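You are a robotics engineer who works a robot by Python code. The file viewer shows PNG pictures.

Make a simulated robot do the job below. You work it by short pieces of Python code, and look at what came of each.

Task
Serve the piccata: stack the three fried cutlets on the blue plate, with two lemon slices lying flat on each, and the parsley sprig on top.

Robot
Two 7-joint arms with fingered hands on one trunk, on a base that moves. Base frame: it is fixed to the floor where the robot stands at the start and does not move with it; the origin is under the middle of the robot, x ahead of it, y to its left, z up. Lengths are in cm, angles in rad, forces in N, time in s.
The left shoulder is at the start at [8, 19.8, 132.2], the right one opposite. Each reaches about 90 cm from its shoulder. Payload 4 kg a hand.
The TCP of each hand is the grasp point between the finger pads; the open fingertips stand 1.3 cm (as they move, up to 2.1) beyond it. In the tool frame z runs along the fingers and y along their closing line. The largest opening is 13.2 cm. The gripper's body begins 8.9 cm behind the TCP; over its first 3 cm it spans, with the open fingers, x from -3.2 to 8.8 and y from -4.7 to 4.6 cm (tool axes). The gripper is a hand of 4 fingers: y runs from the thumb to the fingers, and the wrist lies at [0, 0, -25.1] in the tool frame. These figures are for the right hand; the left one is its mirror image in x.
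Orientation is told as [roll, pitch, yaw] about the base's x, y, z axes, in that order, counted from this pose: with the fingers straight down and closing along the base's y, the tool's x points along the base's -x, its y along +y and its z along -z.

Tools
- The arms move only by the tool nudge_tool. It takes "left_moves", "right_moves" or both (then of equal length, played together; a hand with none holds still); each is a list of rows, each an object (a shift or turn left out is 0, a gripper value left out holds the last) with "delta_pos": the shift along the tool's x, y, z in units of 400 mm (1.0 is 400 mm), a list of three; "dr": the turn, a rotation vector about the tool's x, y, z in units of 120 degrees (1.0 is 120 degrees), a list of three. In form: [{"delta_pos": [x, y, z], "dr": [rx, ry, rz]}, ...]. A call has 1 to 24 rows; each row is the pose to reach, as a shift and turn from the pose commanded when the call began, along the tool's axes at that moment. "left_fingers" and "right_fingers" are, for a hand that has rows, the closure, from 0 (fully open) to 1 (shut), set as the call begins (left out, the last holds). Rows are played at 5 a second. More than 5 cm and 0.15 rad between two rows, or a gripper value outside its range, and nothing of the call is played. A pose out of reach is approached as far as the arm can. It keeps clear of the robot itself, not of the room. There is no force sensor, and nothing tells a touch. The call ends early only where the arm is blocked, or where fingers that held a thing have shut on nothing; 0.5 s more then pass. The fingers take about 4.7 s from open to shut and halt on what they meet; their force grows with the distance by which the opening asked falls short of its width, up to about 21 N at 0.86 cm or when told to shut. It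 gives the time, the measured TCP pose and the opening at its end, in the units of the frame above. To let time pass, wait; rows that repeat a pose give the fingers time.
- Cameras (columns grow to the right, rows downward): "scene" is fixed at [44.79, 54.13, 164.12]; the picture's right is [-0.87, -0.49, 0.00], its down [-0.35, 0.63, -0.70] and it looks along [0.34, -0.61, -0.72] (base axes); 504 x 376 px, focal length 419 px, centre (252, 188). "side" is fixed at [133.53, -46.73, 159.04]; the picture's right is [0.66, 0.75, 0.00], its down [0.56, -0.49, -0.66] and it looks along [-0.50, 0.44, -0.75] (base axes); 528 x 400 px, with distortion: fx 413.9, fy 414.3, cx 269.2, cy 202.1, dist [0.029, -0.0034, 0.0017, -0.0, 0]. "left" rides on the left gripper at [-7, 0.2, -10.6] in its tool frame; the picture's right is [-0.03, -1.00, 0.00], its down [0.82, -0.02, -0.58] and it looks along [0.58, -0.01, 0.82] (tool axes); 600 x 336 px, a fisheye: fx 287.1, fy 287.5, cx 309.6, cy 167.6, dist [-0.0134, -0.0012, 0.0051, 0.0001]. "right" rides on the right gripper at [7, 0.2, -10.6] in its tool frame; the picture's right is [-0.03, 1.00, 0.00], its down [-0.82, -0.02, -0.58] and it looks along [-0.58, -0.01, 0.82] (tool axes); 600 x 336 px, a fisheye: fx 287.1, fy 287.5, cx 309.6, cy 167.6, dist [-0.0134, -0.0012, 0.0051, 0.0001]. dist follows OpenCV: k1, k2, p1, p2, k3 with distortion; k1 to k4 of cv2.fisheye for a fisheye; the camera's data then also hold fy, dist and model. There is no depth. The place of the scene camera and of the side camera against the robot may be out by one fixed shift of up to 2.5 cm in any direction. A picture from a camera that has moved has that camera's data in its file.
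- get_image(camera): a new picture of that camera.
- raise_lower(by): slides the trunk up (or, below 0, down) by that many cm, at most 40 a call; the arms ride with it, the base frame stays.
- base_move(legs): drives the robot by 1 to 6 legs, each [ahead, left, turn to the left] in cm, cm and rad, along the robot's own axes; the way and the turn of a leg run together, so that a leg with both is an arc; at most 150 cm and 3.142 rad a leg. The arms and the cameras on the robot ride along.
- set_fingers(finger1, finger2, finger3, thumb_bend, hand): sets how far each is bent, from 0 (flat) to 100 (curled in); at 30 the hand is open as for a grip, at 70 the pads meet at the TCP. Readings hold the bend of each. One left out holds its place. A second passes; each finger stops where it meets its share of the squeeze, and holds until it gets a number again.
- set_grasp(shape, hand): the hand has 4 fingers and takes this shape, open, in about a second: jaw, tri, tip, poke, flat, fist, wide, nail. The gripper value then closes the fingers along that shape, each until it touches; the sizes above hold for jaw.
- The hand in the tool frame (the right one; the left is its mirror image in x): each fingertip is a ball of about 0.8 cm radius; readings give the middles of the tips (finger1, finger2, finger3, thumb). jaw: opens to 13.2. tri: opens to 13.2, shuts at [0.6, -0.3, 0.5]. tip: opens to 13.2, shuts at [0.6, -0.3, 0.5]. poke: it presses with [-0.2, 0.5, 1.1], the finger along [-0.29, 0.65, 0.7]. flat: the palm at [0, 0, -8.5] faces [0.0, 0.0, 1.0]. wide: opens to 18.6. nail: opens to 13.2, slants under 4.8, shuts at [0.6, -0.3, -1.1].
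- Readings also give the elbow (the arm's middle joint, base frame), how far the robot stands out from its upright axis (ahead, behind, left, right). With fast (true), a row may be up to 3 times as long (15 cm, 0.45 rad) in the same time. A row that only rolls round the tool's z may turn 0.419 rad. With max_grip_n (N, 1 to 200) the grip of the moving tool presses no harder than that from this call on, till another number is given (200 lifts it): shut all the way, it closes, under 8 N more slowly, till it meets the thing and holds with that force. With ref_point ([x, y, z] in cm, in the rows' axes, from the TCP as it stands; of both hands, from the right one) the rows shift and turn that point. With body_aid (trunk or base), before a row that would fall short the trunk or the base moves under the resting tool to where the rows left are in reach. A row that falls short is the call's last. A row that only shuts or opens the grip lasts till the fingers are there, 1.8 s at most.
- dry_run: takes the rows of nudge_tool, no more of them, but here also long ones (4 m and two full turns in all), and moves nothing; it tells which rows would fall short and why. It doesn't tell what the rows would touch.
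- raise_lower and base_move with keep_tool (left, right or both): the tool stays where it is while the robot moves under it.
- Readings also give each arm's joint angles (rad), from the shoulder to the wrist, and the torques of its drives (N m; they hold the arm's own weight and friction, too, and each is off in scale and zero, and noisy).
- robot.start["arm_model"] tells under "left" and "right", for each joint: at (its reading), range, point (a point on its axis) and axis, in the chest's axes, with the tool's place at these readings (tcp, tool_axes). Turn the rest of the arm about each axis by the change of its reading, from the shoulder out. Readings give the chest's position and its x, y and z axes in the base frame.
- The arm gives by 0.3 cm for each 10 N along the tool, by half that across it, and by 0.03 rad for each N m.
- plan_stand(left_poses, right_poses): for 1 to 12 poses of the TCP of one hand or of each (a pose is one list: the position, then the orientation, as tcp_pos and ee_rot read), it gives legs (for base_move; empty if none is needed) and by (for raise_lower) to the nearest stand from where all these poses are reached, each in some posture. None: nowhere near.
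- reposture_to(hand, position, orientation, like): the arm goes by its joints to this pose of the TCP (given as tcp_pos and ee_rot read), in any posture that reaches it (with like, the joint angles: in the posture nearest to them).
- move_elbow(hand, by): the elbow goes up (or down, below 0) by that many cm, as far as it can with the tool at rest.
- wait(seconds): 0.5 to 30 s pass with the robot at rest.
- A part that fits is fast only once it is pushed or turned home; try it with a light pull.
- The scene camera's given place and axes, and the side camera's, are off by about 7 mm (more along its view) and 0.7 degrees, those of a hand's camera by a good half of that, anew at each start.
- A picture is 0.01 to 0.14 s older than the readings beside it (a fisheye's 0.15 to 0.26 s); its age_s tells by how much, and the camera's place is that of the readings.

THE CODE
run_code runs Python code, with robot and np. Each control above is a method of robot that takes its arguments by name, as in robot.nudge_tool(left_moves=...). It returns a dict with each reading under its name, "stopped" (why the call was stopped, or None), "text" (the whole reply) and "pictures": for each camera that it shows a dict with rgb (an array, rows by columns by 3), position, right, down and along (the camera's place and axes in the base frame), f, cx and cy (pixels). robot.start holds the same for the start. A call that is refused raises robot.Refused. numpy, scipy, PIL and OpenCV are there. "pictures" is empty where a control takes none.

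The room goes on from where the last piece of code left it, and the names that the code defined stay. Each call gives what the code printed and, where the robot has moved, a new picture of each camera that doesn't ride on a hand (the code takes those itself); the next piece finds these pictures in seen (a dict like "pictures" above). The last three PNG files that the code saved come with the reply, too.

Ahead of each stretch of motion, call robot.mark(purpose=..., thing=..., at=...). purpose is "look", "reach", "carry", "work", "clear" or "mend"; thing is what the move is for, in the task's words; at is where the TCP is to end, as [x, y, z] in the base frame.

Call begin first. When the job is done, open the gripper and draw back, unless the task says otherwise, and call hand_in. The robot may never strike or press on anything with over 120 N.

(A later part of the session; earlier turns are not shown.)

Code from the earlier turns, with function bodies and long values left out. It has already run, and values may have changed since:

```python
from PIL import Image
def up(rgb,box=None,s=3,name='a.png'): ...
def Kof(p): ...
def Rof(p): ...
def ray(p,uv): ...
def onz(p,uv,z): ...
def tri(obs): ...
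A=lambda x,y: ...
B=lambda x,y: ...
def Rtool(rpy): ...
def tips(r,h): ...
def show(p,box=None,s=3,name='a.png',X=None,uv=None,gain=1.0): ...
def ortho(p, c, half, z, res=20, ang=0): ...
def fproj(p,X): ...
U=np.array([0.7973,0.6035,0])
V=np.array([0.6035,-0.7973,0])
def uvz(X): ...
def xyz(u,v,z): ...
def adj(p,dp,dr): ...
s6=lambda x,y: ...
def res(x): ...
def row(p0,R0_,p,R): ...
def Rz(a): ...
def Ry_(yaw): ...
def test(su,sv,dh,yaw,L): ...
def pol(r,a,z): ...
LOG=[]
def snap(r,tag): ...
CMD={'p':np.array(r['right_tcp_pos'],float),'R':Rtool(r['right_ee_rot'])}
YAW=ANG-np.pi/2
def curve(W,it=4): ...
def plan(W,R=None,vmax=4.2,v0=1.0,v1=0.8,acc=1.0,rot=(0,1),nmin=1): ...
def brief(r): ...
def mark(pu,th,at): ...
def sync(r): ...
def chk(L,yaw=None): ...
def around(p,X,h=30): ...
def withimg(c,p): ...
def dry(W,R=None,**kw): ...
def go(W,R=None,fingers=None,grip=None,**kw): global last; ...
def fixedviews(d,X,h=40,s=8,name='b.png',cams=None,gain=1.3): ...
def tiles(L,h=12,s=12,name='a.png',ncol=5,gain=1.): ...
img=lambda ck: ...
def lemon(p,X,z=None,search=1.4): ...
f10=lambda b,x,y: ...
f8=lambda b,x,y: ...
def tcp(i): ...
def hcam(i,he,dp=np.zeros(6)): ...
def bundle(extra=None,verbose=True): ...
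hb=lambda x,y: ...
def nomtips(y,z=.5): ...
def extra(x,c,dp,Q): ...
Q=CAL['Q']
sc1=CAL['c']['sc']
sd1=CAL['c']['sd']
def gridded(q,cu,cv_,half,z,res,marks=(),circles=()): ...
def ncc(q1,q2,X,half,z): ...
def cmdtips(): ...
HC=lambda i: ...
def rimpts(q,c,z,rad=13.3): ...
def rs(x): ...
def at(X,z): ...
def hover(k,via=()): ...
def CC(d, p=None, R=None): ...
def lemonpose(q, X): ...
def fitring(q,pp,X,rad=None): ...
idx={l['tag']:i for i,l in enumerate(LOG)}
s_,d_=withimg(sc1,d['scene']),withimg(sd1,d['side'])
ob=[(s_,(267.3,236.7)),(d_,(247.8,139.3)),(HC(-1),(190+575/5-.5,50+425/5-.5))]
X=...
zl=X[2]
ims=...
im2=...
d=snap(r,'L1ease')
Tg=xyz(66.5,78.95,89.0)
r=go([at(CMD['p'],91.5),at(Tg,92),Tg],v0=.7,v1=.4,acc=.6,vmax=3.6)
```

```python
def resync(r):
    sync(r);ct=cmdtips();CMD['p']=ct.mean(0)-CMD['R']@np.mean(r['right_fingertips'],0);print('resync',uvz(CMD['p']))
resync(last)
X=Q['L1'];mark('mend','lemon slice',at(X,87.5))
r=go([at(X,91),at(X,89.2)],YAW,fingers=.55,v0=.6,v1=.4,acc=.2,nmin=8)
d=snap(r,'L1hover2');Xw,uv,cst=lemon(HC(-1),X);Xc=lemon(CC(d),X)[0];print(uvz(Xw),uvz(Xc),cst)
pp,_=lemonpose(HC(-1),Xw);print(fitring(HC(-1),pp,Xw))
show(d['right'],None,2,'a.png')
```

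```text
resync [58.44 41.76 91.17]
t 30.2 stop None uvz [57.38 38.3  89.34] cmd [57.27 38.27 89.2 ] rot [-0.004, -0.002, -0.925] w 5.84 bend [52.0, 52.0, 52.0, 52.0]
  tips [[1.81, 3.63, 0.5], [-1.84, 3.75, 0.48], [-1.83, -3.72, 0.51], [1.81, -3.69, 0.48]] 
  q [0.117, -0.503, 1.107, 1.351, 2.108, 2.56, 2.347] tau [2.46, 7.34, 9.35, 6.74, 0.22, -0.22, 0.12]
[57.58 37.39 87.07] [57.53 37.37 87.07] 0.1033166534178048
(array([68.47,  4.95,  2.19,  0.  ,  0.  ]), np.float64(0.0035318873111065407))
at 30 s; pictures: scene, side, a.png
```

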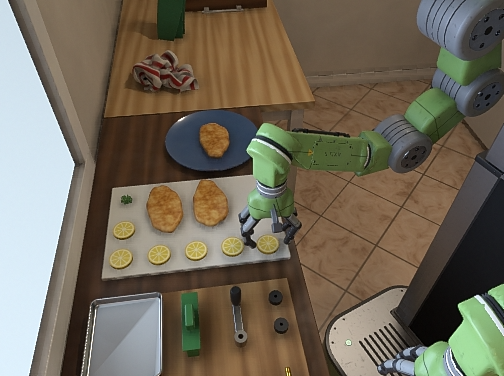

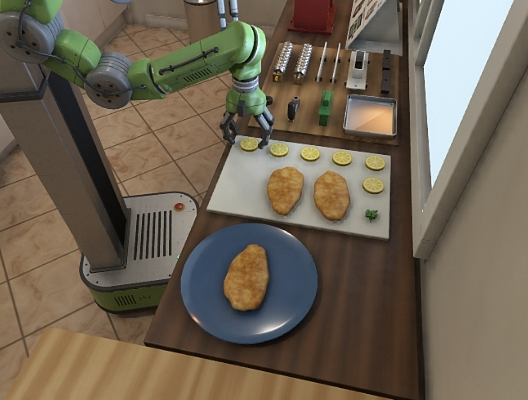

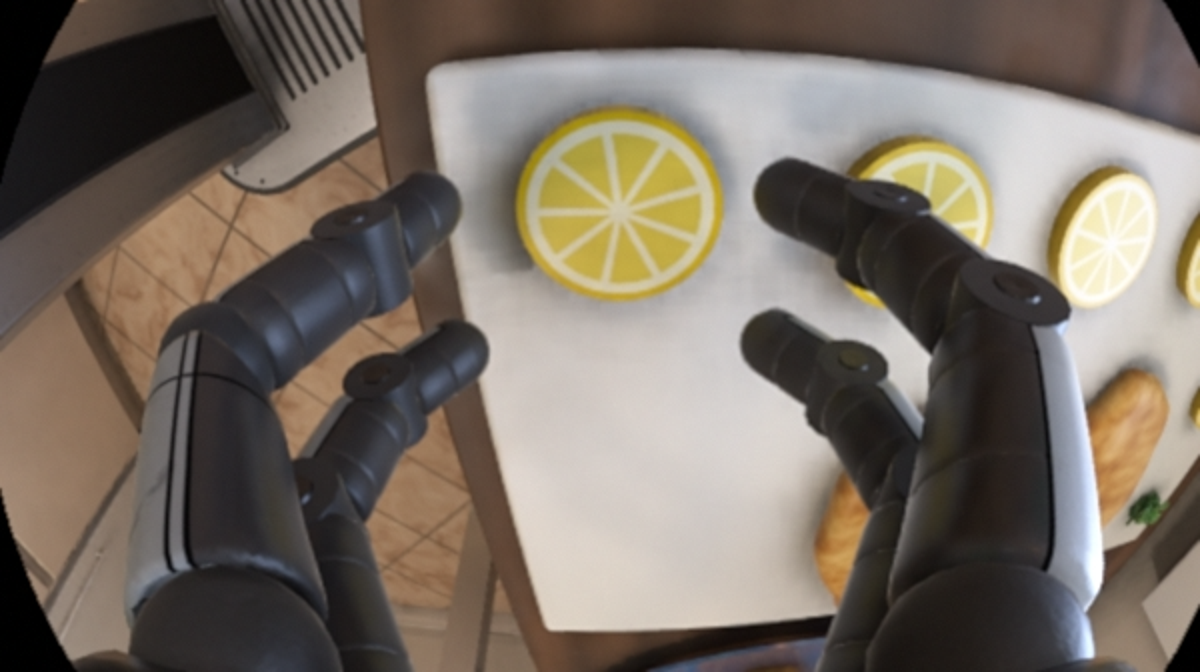

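```python
G=at((Xw+Xc)/2-0.08*U,87.48)
mark('mend','lemon slice',G)
r=go([G+[0,0,.9],G],v0=.7,v1=.4,acc=.4)
d0=snap(r,'L1down2')
r=go([G],fingers=.742,grip=5)
d1=snap(r,'L1grip2')
mark('carry','lemon slice',xyz(66.5,78.95,88.75))
r=go([G+[0,0,1.2]],v0=.3,v1=.6,acc=.3)
d2=snap(r,'L1lift3')
def strip(ds,name='a.png',box=(210,60,410,200),s=3): Image.fromarray(np.hstack([np.asarray(show(x['right'],box,s,None,gain=1.25)) for x in ds])).save(name)
strip([d0,d1,d2],box=(230,60,390,200))
for i,z in((-3,87.07),(-2,87.07),(-1,88.07)):
    pp,_=lemonpose(HC(i),at(G,z));print(fitring(HC(i),pp,at(G,z)),_)
```

```text
t 31.2 stop None uvz [57.55 37.46 87.62] cmd [57.48 37.38 87.48] rot [-0.003, -0.001, -0.925] w 5.84 bend [52.0, 52.0, 52.0, 52.0]
  tips [[1.77, 3.8, 0.42], [-1.84, 3.78, 0.55], [-1.83, -3.72, 0.51], [1.81, -3.69, 0.48]] 
  q [0.089, -0.456, 1.018, 1.367, 2.157, 2.499, 2.424] tau [2.86, 5.94, 7.81, 5.84, 0.01, -0.29, 0.14]
t 32.5 stop None uvz [57.51 37.41 87.54] cmd [57.48 37.38 87.48] rot [-0.004, -0.002, -0.925] w 3.47 bend [62.0, 59.0, 59.0, 60.0]
  tips [[1.82, 2.15, 0.36], [-1.81, 2.73, 0.43], [-1.89, -2.63, 0.52], [1.86, -2.22, 0.42]] 
  q [0.091, -0.456, 1.016, 1.367, 2.157, 2.499, 2.424] tau [2.46, 6.61, 8.69, 6.04, 0.17, -0.08, 0.1]
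t 33.6 stop None uvz [57.59 37.46 88.97] cmd [57.48 37.38 88.68] rot [-0.003, -0.001, -0.925] w 3.33 bend [60.0, 60.0, 60.0, 60.0]
  tips [[1.84, 2.47, 0.56], [-1.77, 2.5, 0.38], [-1.8, -2.61, 0.64], [1.78, -2.5, 0.53]] 
  q [0.093, -0.469, 1.065, 1.353, 2.121, 2.546, 2.386] tau [2.13, 7.54, 9.57, 6.01, -0.01, -0.09, 0.1]
(array([68.52,  4.77,  2.22,  0.  , -0.  ]), np.float64(0.0026680281680619977)) [305.68 144.52]
(array([68.45,  4.88,  2.17, -0.01, -0.05]), np.float64(0.005151027646211226)) [305.08 144.45]
(array([68.11,  5.08,  2.07,  0.  , -0.01]), np.float64(0.0036207803027967778)) [301.21 129.94]
at 34 s; pictures: scene, side, a.png
```

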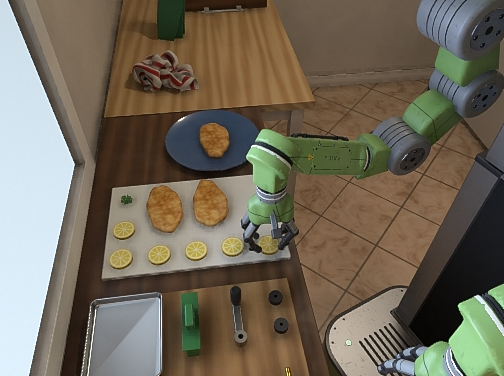

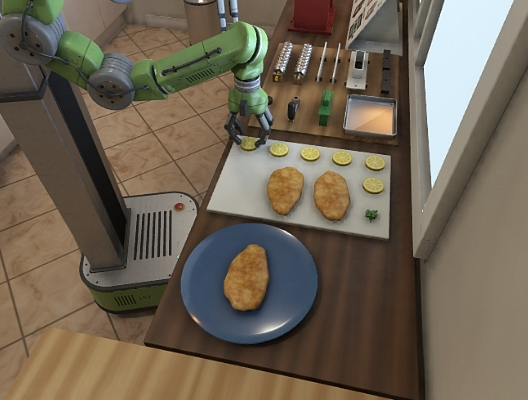

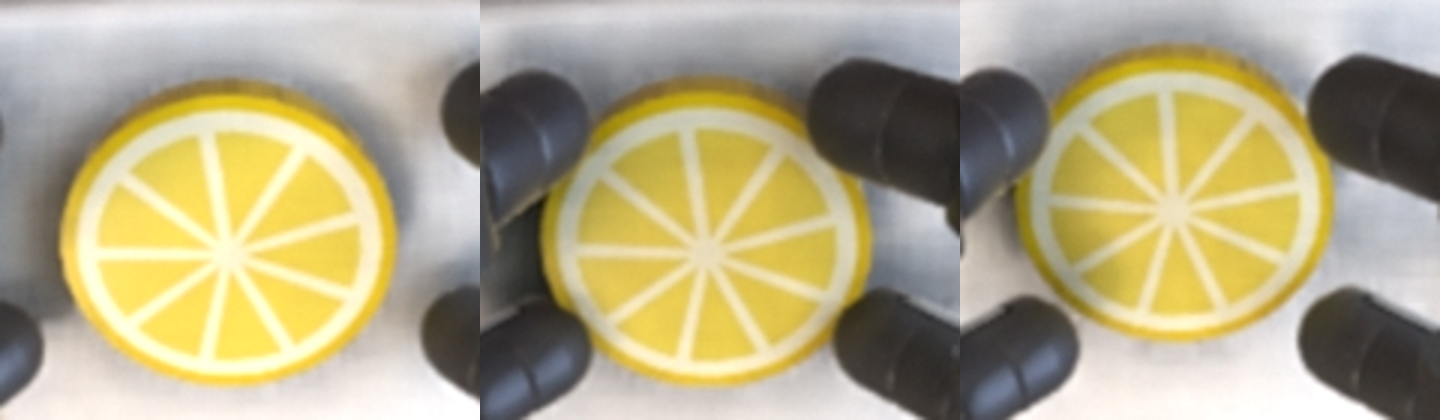

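```python
Xw=lemon(HC(-1),at(G,87.07))[0];Xc=lemon(CC(d2),at(G,87.07))[0];print(uvz(Xw),uvz(Xc));X=(Xw+Xc)/2
H=at(X,90.2)-CMD['R']@np.array([.6,-.3,0])
mark('mend','lemon slice',at(H,87))
r=go([H],v0=.8,v1=.8)
r=robot.set_grasp(shape='nail',hand='right');brief(r)
d0=snap(r,'nailopen')
r=go([H],fingers=.56)
d1=snap(r,'nail58');show(d0['right'],None,2,'a.png',gain=1.3);show(d1['right'],None,2,'c.png',gain=1.3);fixedviews(d1,tips(r,'right'),h=40,s=8)
```

```text
[57.33 37.59 87.07] [57.31 37.46 87.07]
t 34.4 stop None uvz [57.74 38.32 90.23] cmd [57.62 38.12 90.2 ] rot [-0.001, 0.001, -0.925] w 3.36 bend [60.0, 60.0, 60.0, 60.0]
  tips [[1.84, 2.47, 0.56], [-1.77, 2.5, 0.38], [-1.8, -2.61, 0.64], [1.78, -2.5, 0.53]] 
  q [0.115, -0.496, 1.133, 1.335, 2.079, 2.599, 2.32] tau [2.24, 6.75, 9.79, 6.33, 0.03, -0.12, 0.1]
t 35.3 stop None uvz [57.72 38.3  90.22] cmd [57.62 38.12 90.2 ] rot [-0.003, 0.0, -0.926] w 12.28 bend [32.0, 31.0, 32.0, 33.0]
  tips [[1.78, 7.03, 0.55], [-1.73, 7.24, 0.57], [-1.8, -7.12, 0.52], [1.88, -7.31, 0.57]] 
  q [0.113, -0.496, 1.134, 1.333, 2.077, 2.601, 2.32] tau [1.81, 7.37, 9.71, 6.57, 0.12, -0.11, 0.06]
t 37.5 stop None uvz [57.72 38.3  90.22] cmd [57.62 38.12 90.2 ] rot [-0.003, 0.0, -0.926] w 5.82 bend [55.0, 55.0, 55.0, 40.0]
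  tips [[1.88, 3.63, -0.36], [-1.84, 3.55, -0.38], [-1.86, -3.59, -0.39], [1.84, -3.61, -0.23]] 
  q [0.113, -0.496, 1.134, 1.333, 2.077, 2.601, 2.32] tau [2.67, 7.33, 9.78, 6.64, 0.08, -0.13, 0.12]
scene (226, 191, 306, 271)
side (209, 93, 289, 173)
at 38 s; pictures: scene, side, a.png, c.png, b.png
```

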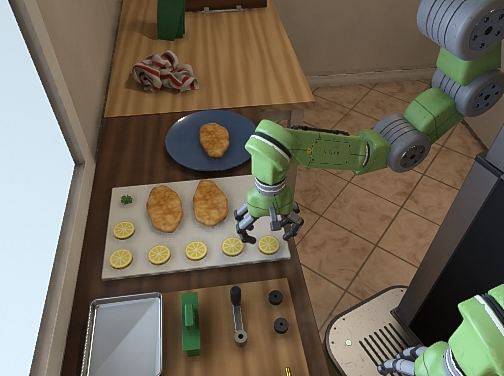

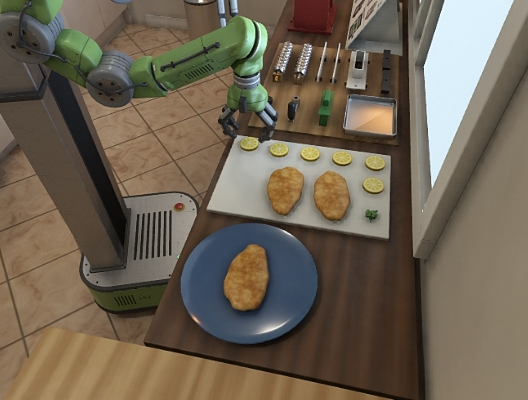

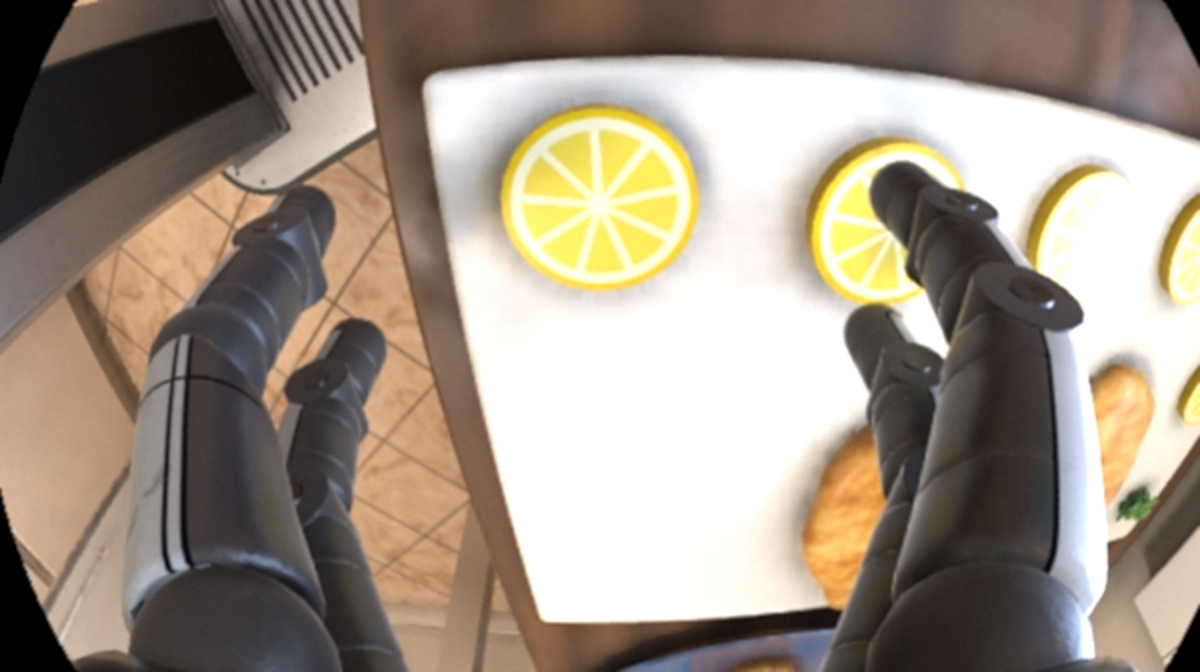

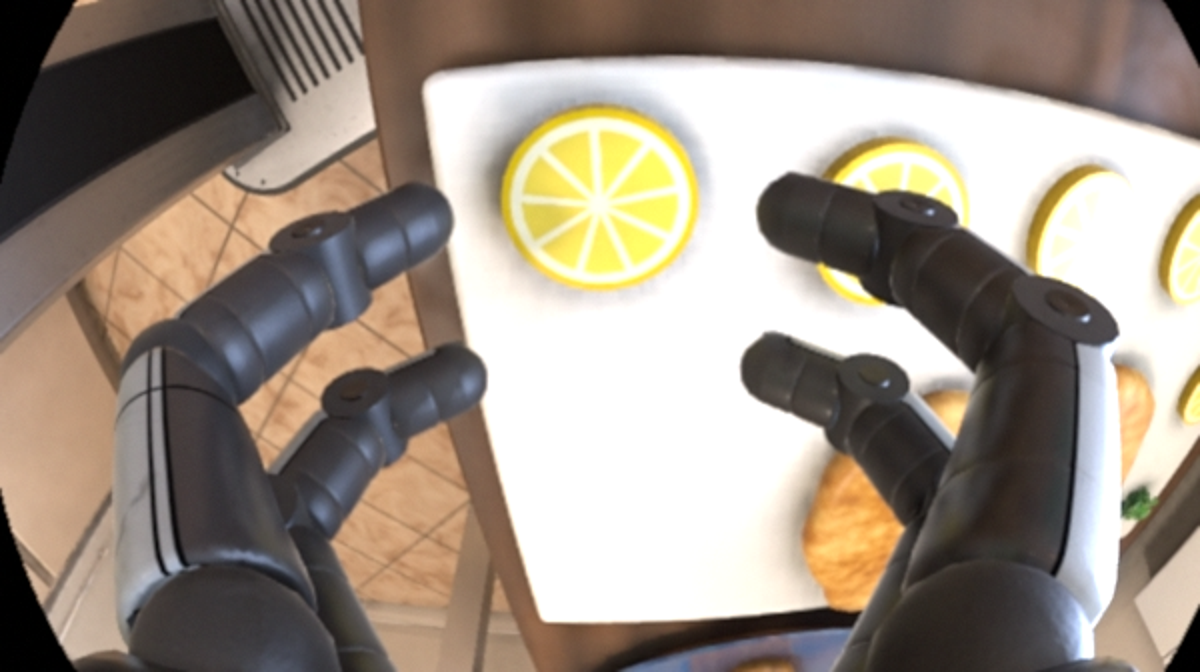

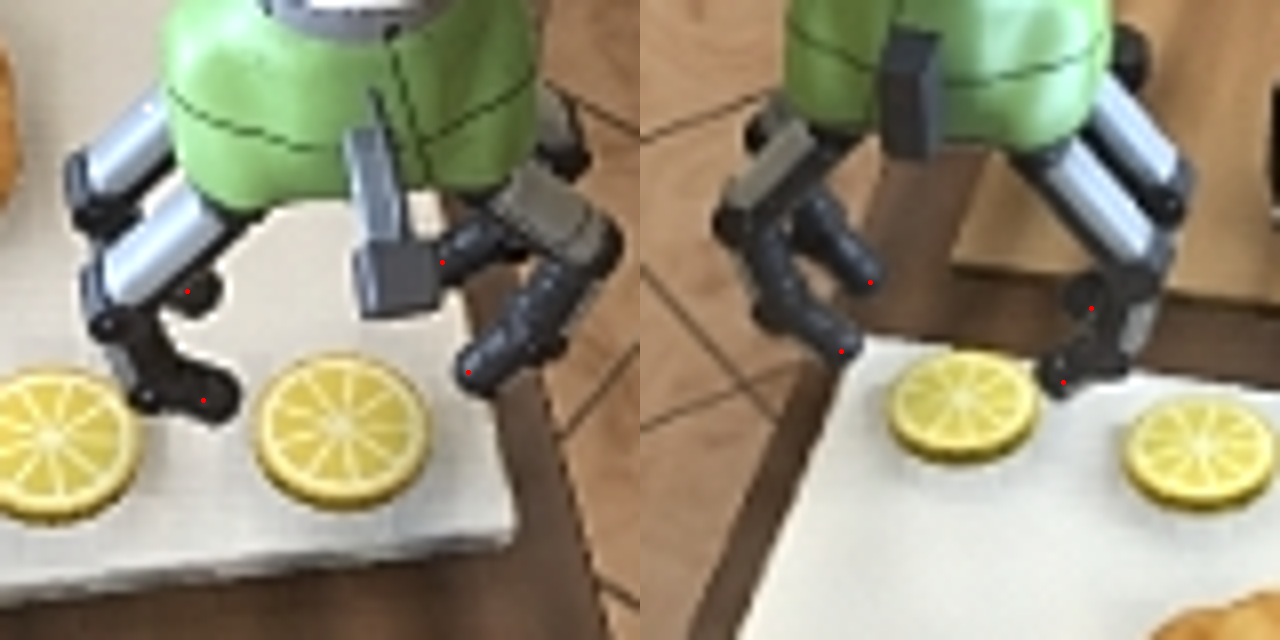

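```python
X=(lemon(HC(-1),X)[0]+lemon(CC(d1),X)[0])/2;print(uvz(X))
r=go([at(X,88.0)],fingers=.642,v0=.8,v1=.4,acc=.4)
d1=snap(r,'nail47');Xw=lemon(HC(-1),X)[0];Xc=lemon(CC(d1),X)[0];print(uvz(Xw),uvz(Xc))
show(d1['right'],(150,40,470,240),4,'a.png',tips(r,'right')*0,gain=1.4);fixedviews(d1,tips(r,'right'),h=30,s=10)
```

```text
[57.43 37.46 87.07]
t 38.8 stop None uvz [57.4  37.44 88.06] cmd [57.43 37.46 88.  ] rot [-0.003, -0.002, -0.926] w 4.74 bend [60.0, 60.0, 60.0, 43.0]
  tips [[1.84, 3.13, -1.0], [-1.8, 3.08, -1.04], [-1.82, -3.16, -1.0], [1.8, -3.11, -0.97]] 
  q [0.091, -0.461, 1.026, 1.374, 2.136, 2.527, 2.402] tau [2.51, 7.44, 9.2, 6.65, 0.15, -0.18, 0.12]
[57.41 37.47 87.07] [57.49 37.43 87.07]
scene (238, 209, 298, 269)
side (219, 106, 279, 166)
at 39 s; pictures: scene, side, a.png, b.png
```

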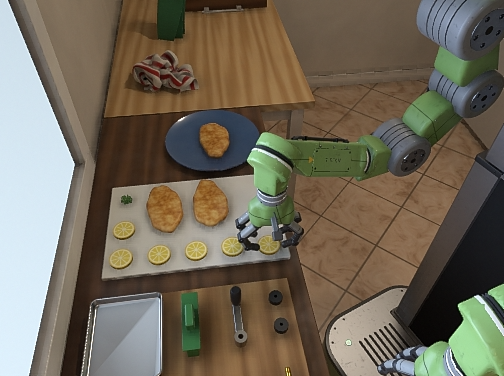

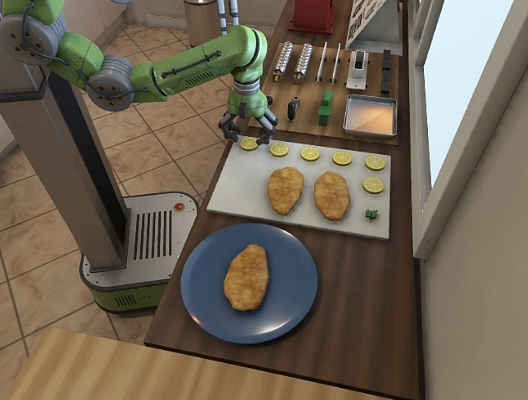

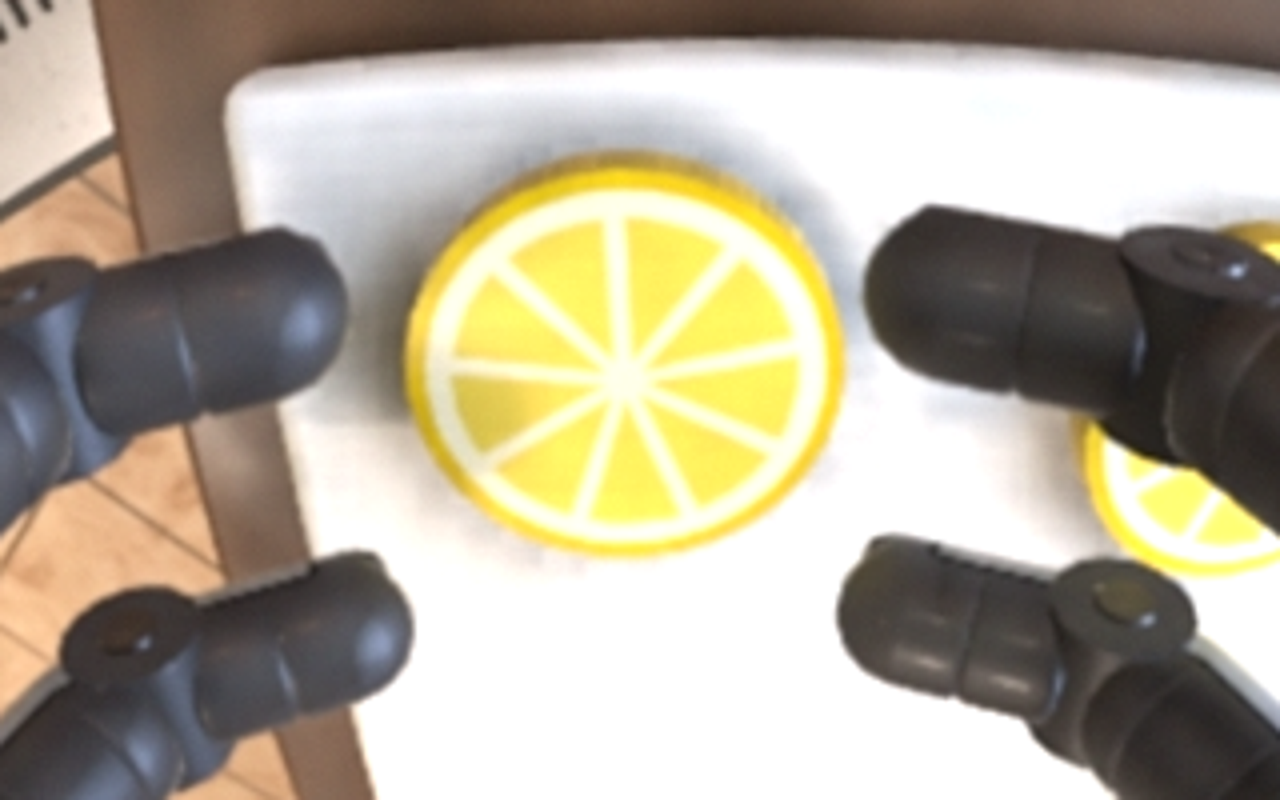

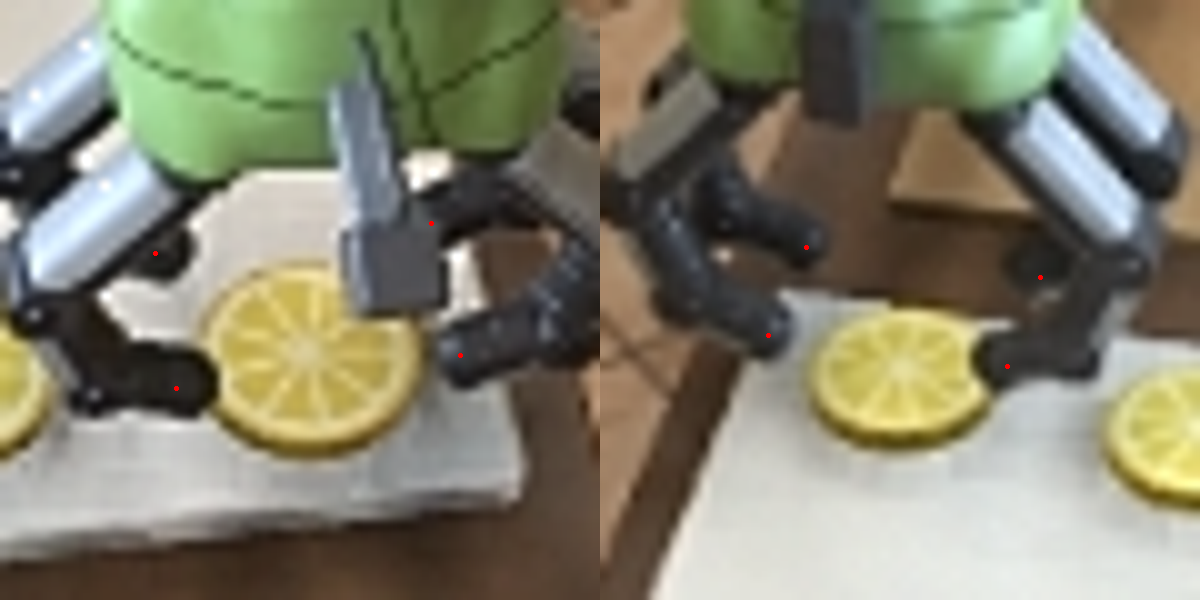

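```python
G=at((Xw+Xc)/2,86.1)
r=go([G],v0=.7,v1=.3,acc=.3)
d0=snap(r,'L1down3')
r=go([G],fingers=1,grip=3)
d1=snap(r,'L1grip3')
strip([d0,d1],box=(190,60,430,230),s=3);fixedviews(d1,tips(r,'right'),h=30,s=10)
for i,z in((-2,87.07),(-1,87.07)):
    pp,_=lemonpose(HC(i),at(G,z));print(fitring(HC(i),pp,at(G,z)),_)
```

```text
t 39.9 stop None uvz [57.53 37.47 86.15] cmd [57.45 37.45 86.1 ] rot [-0.003, 0.0, -0.926] w 4.81 bend [59.0, 59.0, 59.0, 43.0]
  tips [[1.87, 3.21, -1.1], [-1.8, 3.08, -1.04], [-1.82, -3.17, -1.14], [1.8, -3.11, -0.97]] 
  q [0.094, -0.431, 0.944, 1.393, 2.192, 2.454, 2.456] tau [1.78, 7.02, 9.08, 6.63, 0.17, -0.24, 0.11]
t 41.1 stop None uvz [57.51 37.46 86.15] cmd [57.45 37.45 86.1 ] rot [-0.003, -0.002, -0.926] w 3.39 bend [66.0, 64.0, 64.0, 48.0]
  tips [[1.75, 2.35, -1.14], [-1.82, 2.44, -1.09], [-1.76, -2.67, -0.93], [1.84, -2.64, -1.17]] 
  q [0.093, -0.431, 0.944, 1.393, 2.19, 2.456, 2.456] tau [2.09, 7.24, 8.99, 6.73, 0.13, -0.23, 0.09]
scene (237, 213, 297, 273)
side (219, 111, 279, 171)
(array([68.3 ,  4.96,  2.21, -0.  ,  0.01]), np.float64(0.0021393383840702107)) [303.47 155.93]
(array([68.28,  4.92,  2.18, -0.03, -0.03]), np.float64(0.005252437055945025)) [302.94 156.96]
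at 41 s; pictures: scene, side, a.png, b.png
```

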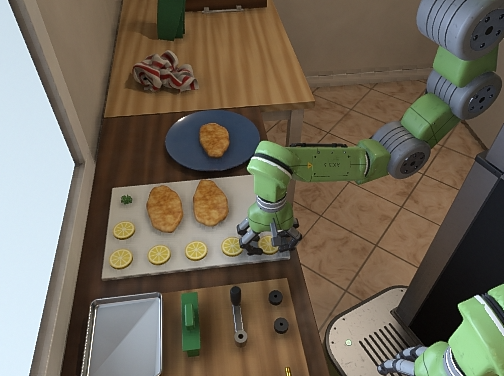

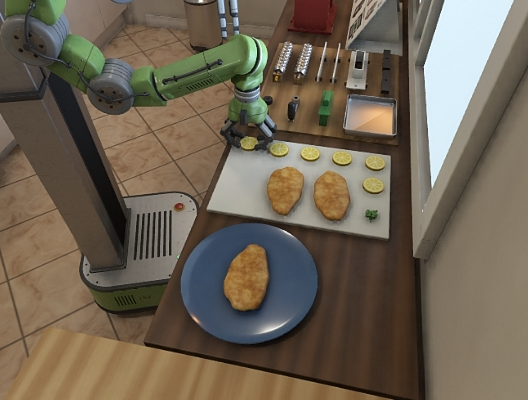

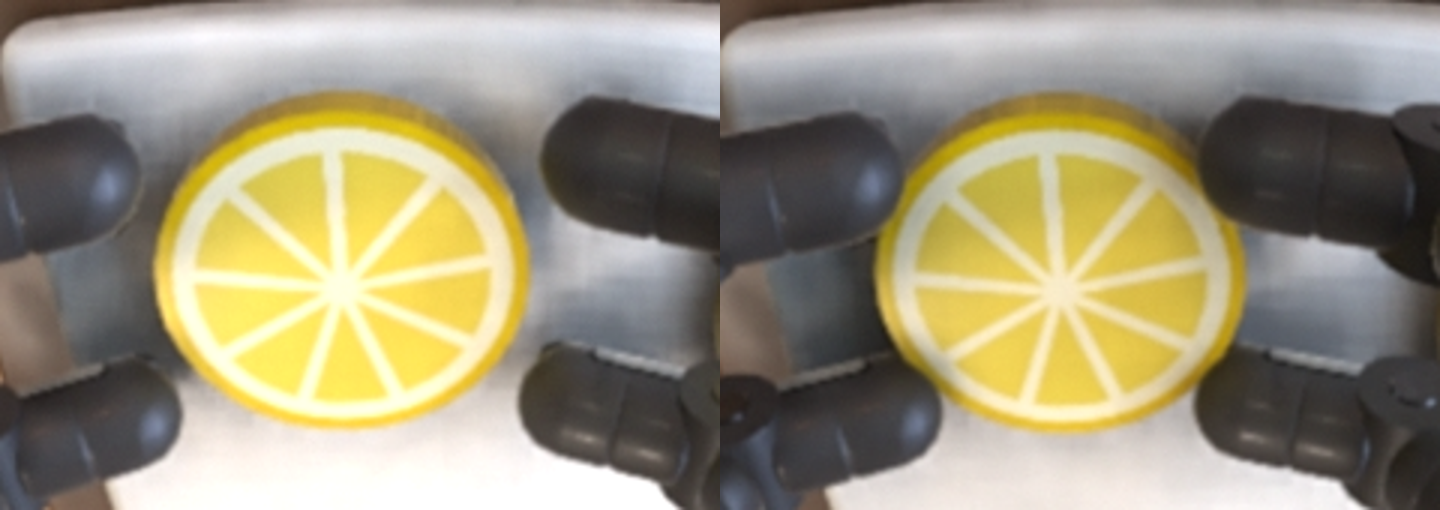

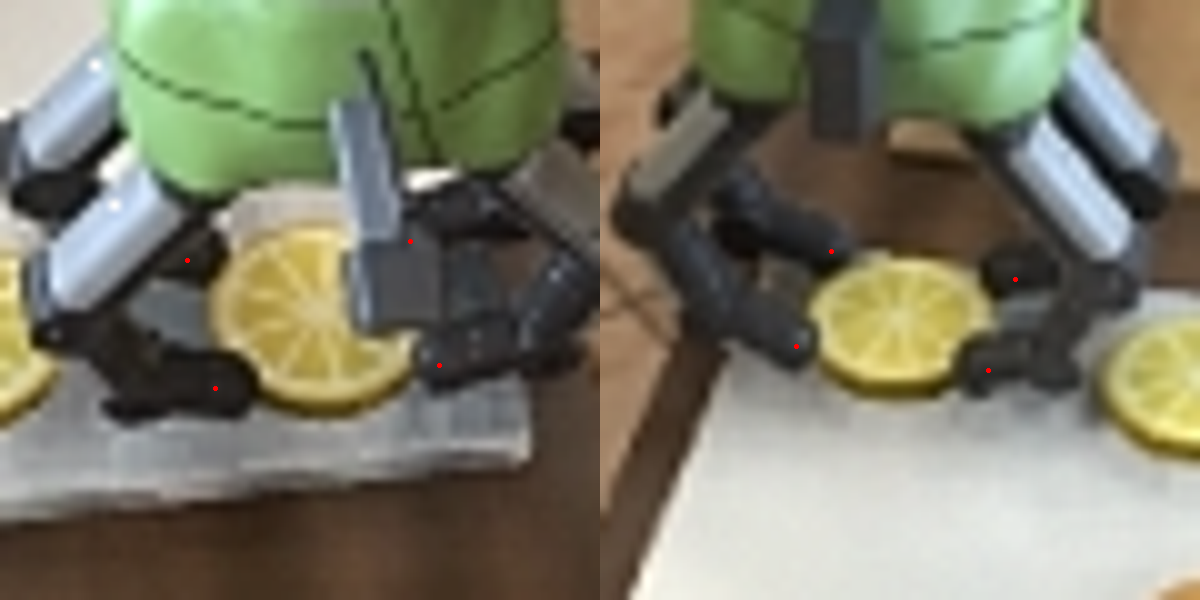

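```python
G=at(G,85.85)
r=go([G],nmin=2)
d1=snap(r,'L1seat')
mark('carry','lemon slice',xyz(66.5,78.95,87.2))
r=go([G+[0,0,1.5]],v0=.3,v1=.6,acc=.3)
d2=snap(r,'L1lift4')
strip([d1,d2],box=(190,60,430,230),s=3);fixedviews(d2,tips(r,'right'),h=30,s=10)
for i,z in((-2,87.07),(-1,88.4)):
    pp,_=lemonpose(HC(i),at(G,z));print(fitring(HC(i),pp,at(G,z)),_)
```

```text
t 41.8 stop None uvz [57.41 37.61 86.07] cmd [57.45 37.45 85.85] rot [0.0, -0.001, -0.926] w 3.39 bend [66.0, 65.0, 64.0, 48.0]
  tips [[1.75, 2.35, -1.14], [-1.79, 2.37, -1.04], [-1.73, -2.51, -1.12], [1.84, -2.64, -1.17]] 
  q [0.093, -0.428, 0.935, 1.395, 2.196, 2.445, 2.463] tau [1.6, 6.55, 7.47, 5.37, 0.36, -0.04, 0.14]
t 42.9 stop None uvz [57.43 37.54 87.37] cmd [57.45 37.45 87.35] rot [-0.003, -0.001, -0.924] w 3.39 bend [66.0, 65.0, 64.0, 48.0]
  tips [[1.75, 2.35, -1.14], [-1.79, 2.37, -1.04], [-1.73, -2.51, -1.12], [1.84, -2.64, -1.17]] 
  q [0.093, -0.449, 0.99, 1.389, 2.154, 2.505, 2.417] tau [2.19, 7.67, 9.48, 6.34, 0.03, -0.08, 0.1]
scene (238, 210, 298, 270)
side (218, 108, 278, 168)
(array([68.17,  4.87,  2.11, -0.03, -0.06]), np.float64(0.005596236908948615)) [302.28 157.79]
(array([68.24,  4.76,  2.13, -0.02, -0.05]), np.float64(0.004974088393330245)) [302.08 158.33]
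at 43 s; pictures: scene, side, a.png, b.png
```

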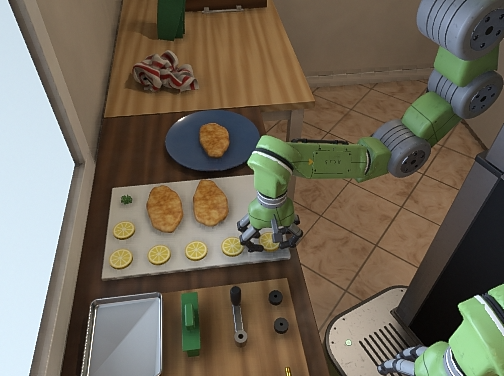

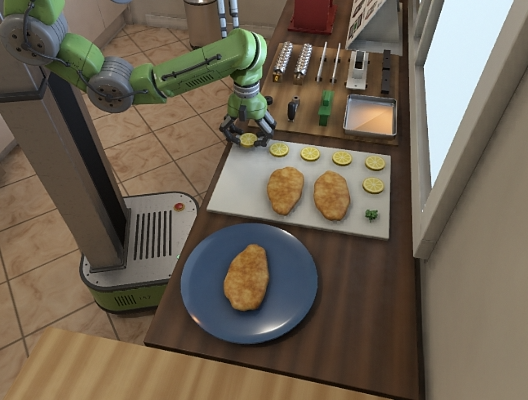

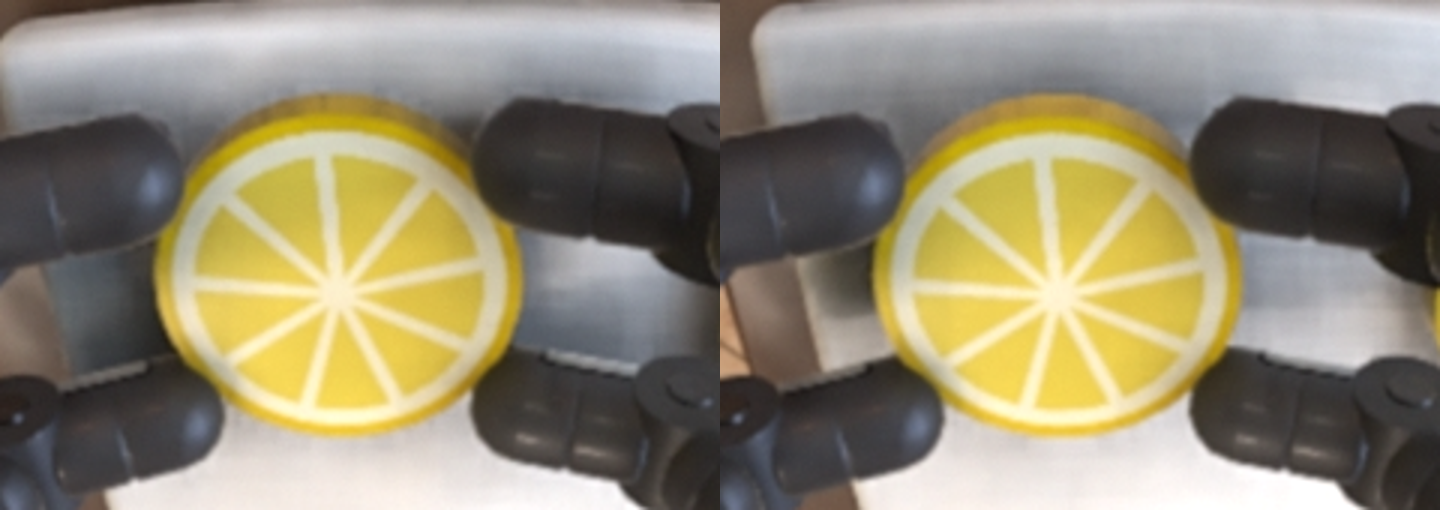

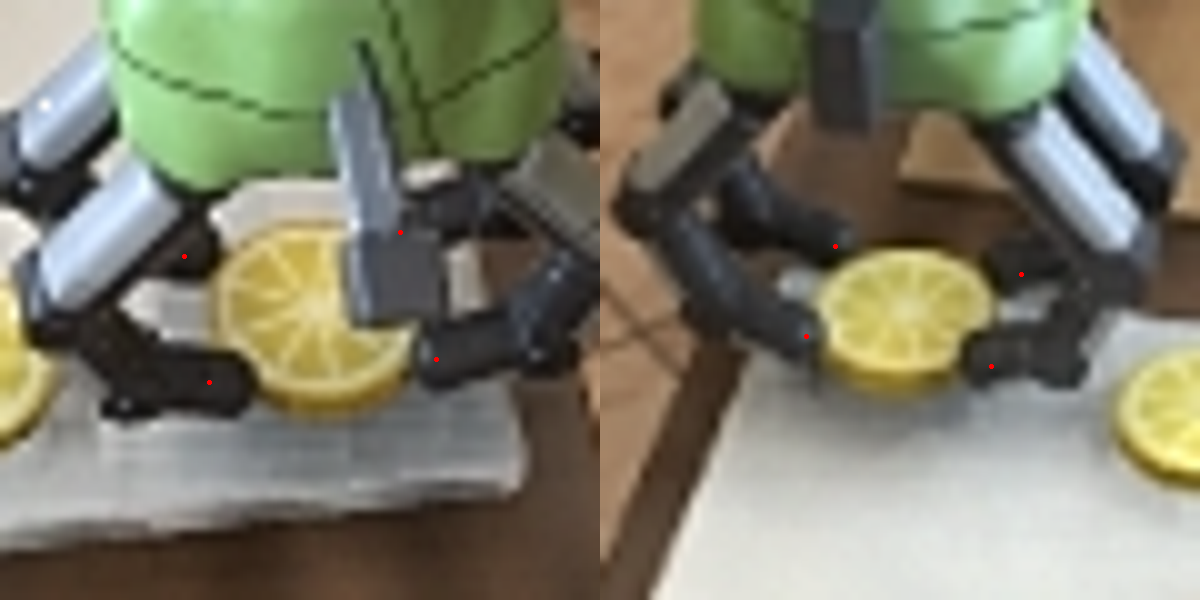

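```python
Tg=xyz(66.55,78.95,87.15)
mark('carry','lemon slice',Tg)
r=go([at(CMD['p'],90),at(Tg,90.5),Tg],v0=.7,v1=.4,acc=.6,vmax=3.6)
d=snap(r,'L1set');strip([d2,d],box=(190,60,430,230),s=3);fixedviews(d,tips(r,'right'),h=35,s=9)
```

```text
t 47.5 stop None uvz [66.6  79.07 87.28] cmd [66.54 78.94 87.15] rot [-0.004, -0.001, -0.927] w 3.38 bend [66.0, 65.0, 64.0, 47.0]
  tips [[1.75, 2.35, -1.14], [-1.79, 2.37, -1.04], [-1.73, -2.6, -1.04], [1.84, -2.64, -1.17]] 
  q [1.011, 0.401, 0.599, 0.712, 2.412, 2.121, 1.759] tau [1.91, 16.91, 10.56, 6.45, 0.16, -0.25, 0.12]
scene (176, 92, 246, 162)
side (209, 249, 279, 319)
at 47 s; pictures: scene, side, a.png, b.png
```

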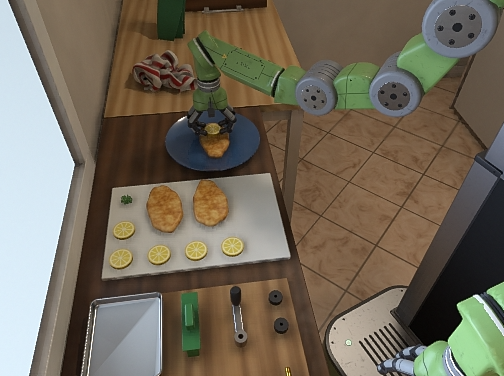

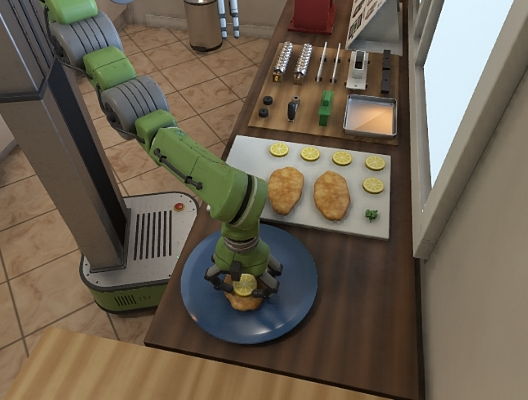

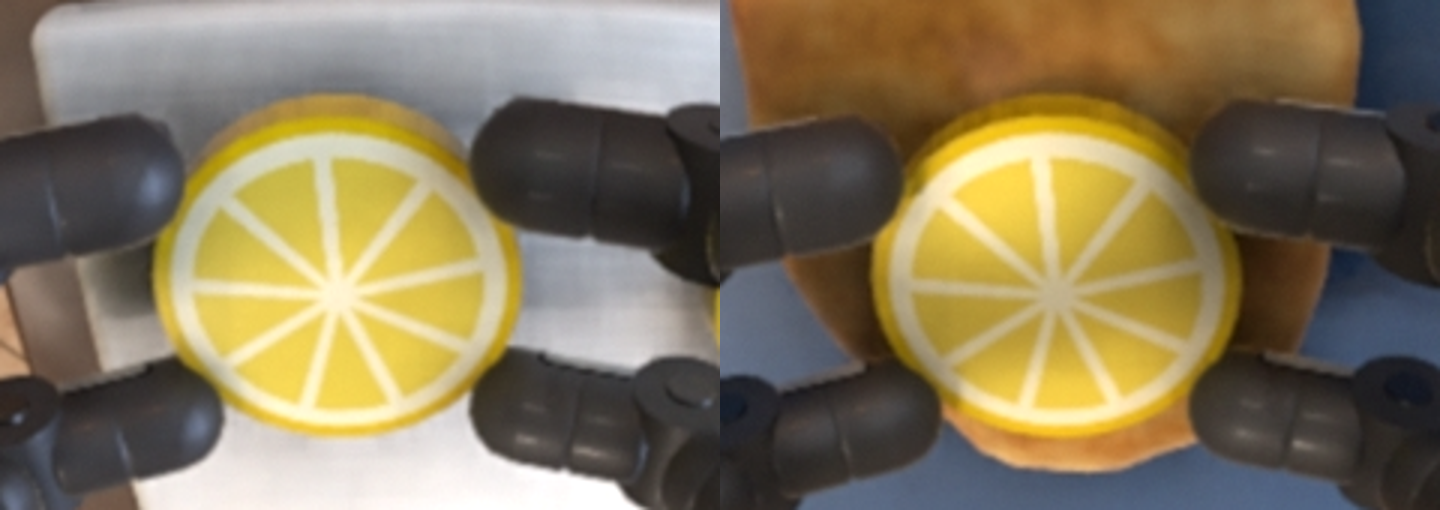

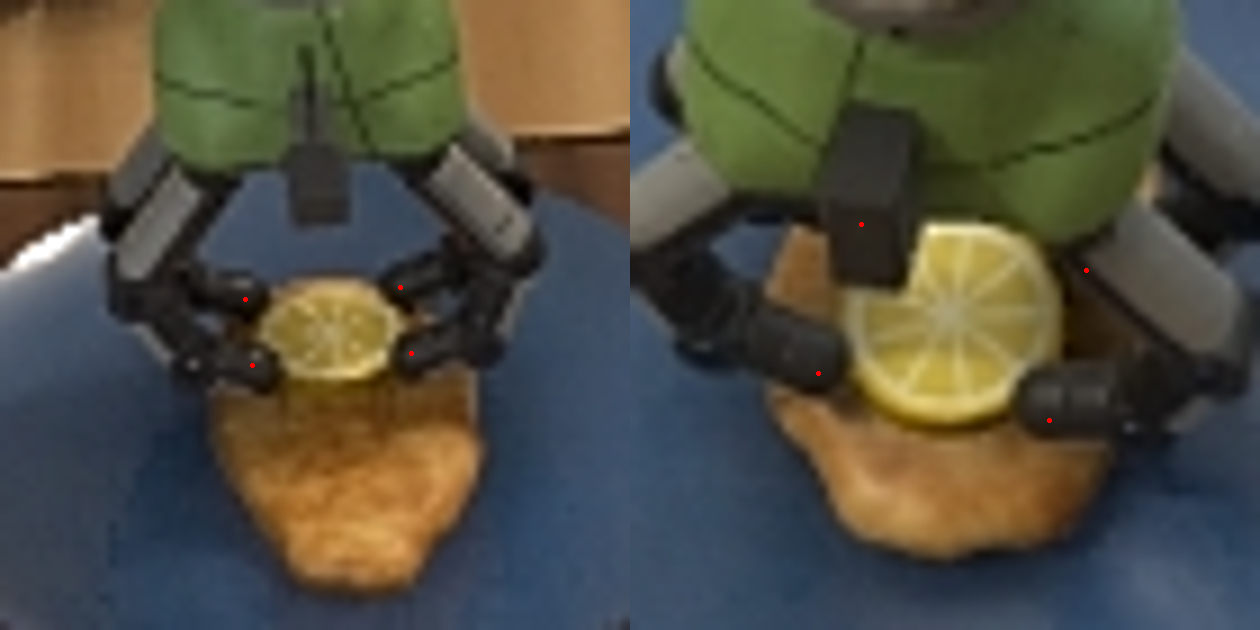

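```python
def release(th='lemon slice',f=.642):
    mark('clear',th,CMD['p']);r=go([CMD['p']],fingers=f);return snap(r,'rel')
def hover(k,zc=90.8,**kw):
    X=Q[k]+.1*U-.1*V;mark('reach','lemon slice',at(X,86.05))
    z0=max(CMD['p'][2]+3.5,zc)
    r=go([at(CMD['p'],z0),at(X,zc),at(X,87.8)],v0=1,v1=.6,acc=1,**kw)
    d=snap(r,k+'hover');Xw,uv,cst=lemon(HC(-1),X);Xc=lemon(CC(d),X)[0];print('lemon',uvz(Xw),uvz(Xc),cst)
    return d,(Xw+Xc)/2
def stackview(d,z,name='b.png',circles=()):
    s_,d_=withimg(sc1,d['scene']),withimg(sd1,d['side'])
    Image.fromarray(np.hstack([gridded(q,66.5,76.3,10,z,32,circles=circles) for q in (s_,d_)])).save(name)
def lemon3d(d,X):
    s_,d_=withimg(sc1,d['scene']),withimg(sd1,d['side']);a=lemon(s_,X);b=lemon(d_,X)
    Y,e=tri([(s_,a[1]),(d_,b[1])]);print('slice at',uvz(Y),e,round(a[2],2),round(b[2],2));return Y
release()
d,X=hover('L2')
show(d['right'],None,2,'a.png');stackview(d,88.1,circles=[(66.5,73.4,2.5)]);lemon3d(d,xyz(66.5,79,88.1))
```

```text
t 48.4 stop None uvz [66.62 79.07 87.27] cmd [66.54 78.94 87.15] rot [-0.004, -0.001, -0.927] w 4.82 bend [60.0, 60.0, 59.0, 40.0]
  tips [[1.86, 3.13, -1.07], [-1.75, 3.08, -1.06], [-1.79, -3.06, -1.05], [1.77, -3.17, -1.16]] 
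  q [1.011, 0.401, 0.599, 0.712, 2.412, 2.121, 1.759] tau [2.26, 16.82, 10.99, 6.82, 0.11, -0.15, 0.05]
t 52.4 stop None uvz [65.5  38.08 87.75] cmd [65.43 38.19 87.8 ] rot [-0.004, -0.001, -0.927] w 4.84 bend [59.0, 59.0, 59.0, 41.0]
  tips [[1.86, 3.13, -1.07], [-1.79, 3.18, -1.08], [-1.79, -3.06, -1.05], [1.77, -3.17, -1.16]] 
  q [0.157, -0.066, 0.744, 1.251, 2.155, 2.503, 2.356] tau [2.58, 11.06, 9.55, 7.23, 0.2, -0.22, 0.14]
lemon [65.5  38.09 87.08] [65.43 38.34 87.08] 0.131910945956111
slice at [66.39 78.83 88.02] [0.0, 0.0] 0.22 0.04
at 52 s; pictures: scene, side, a.png, b.png
```

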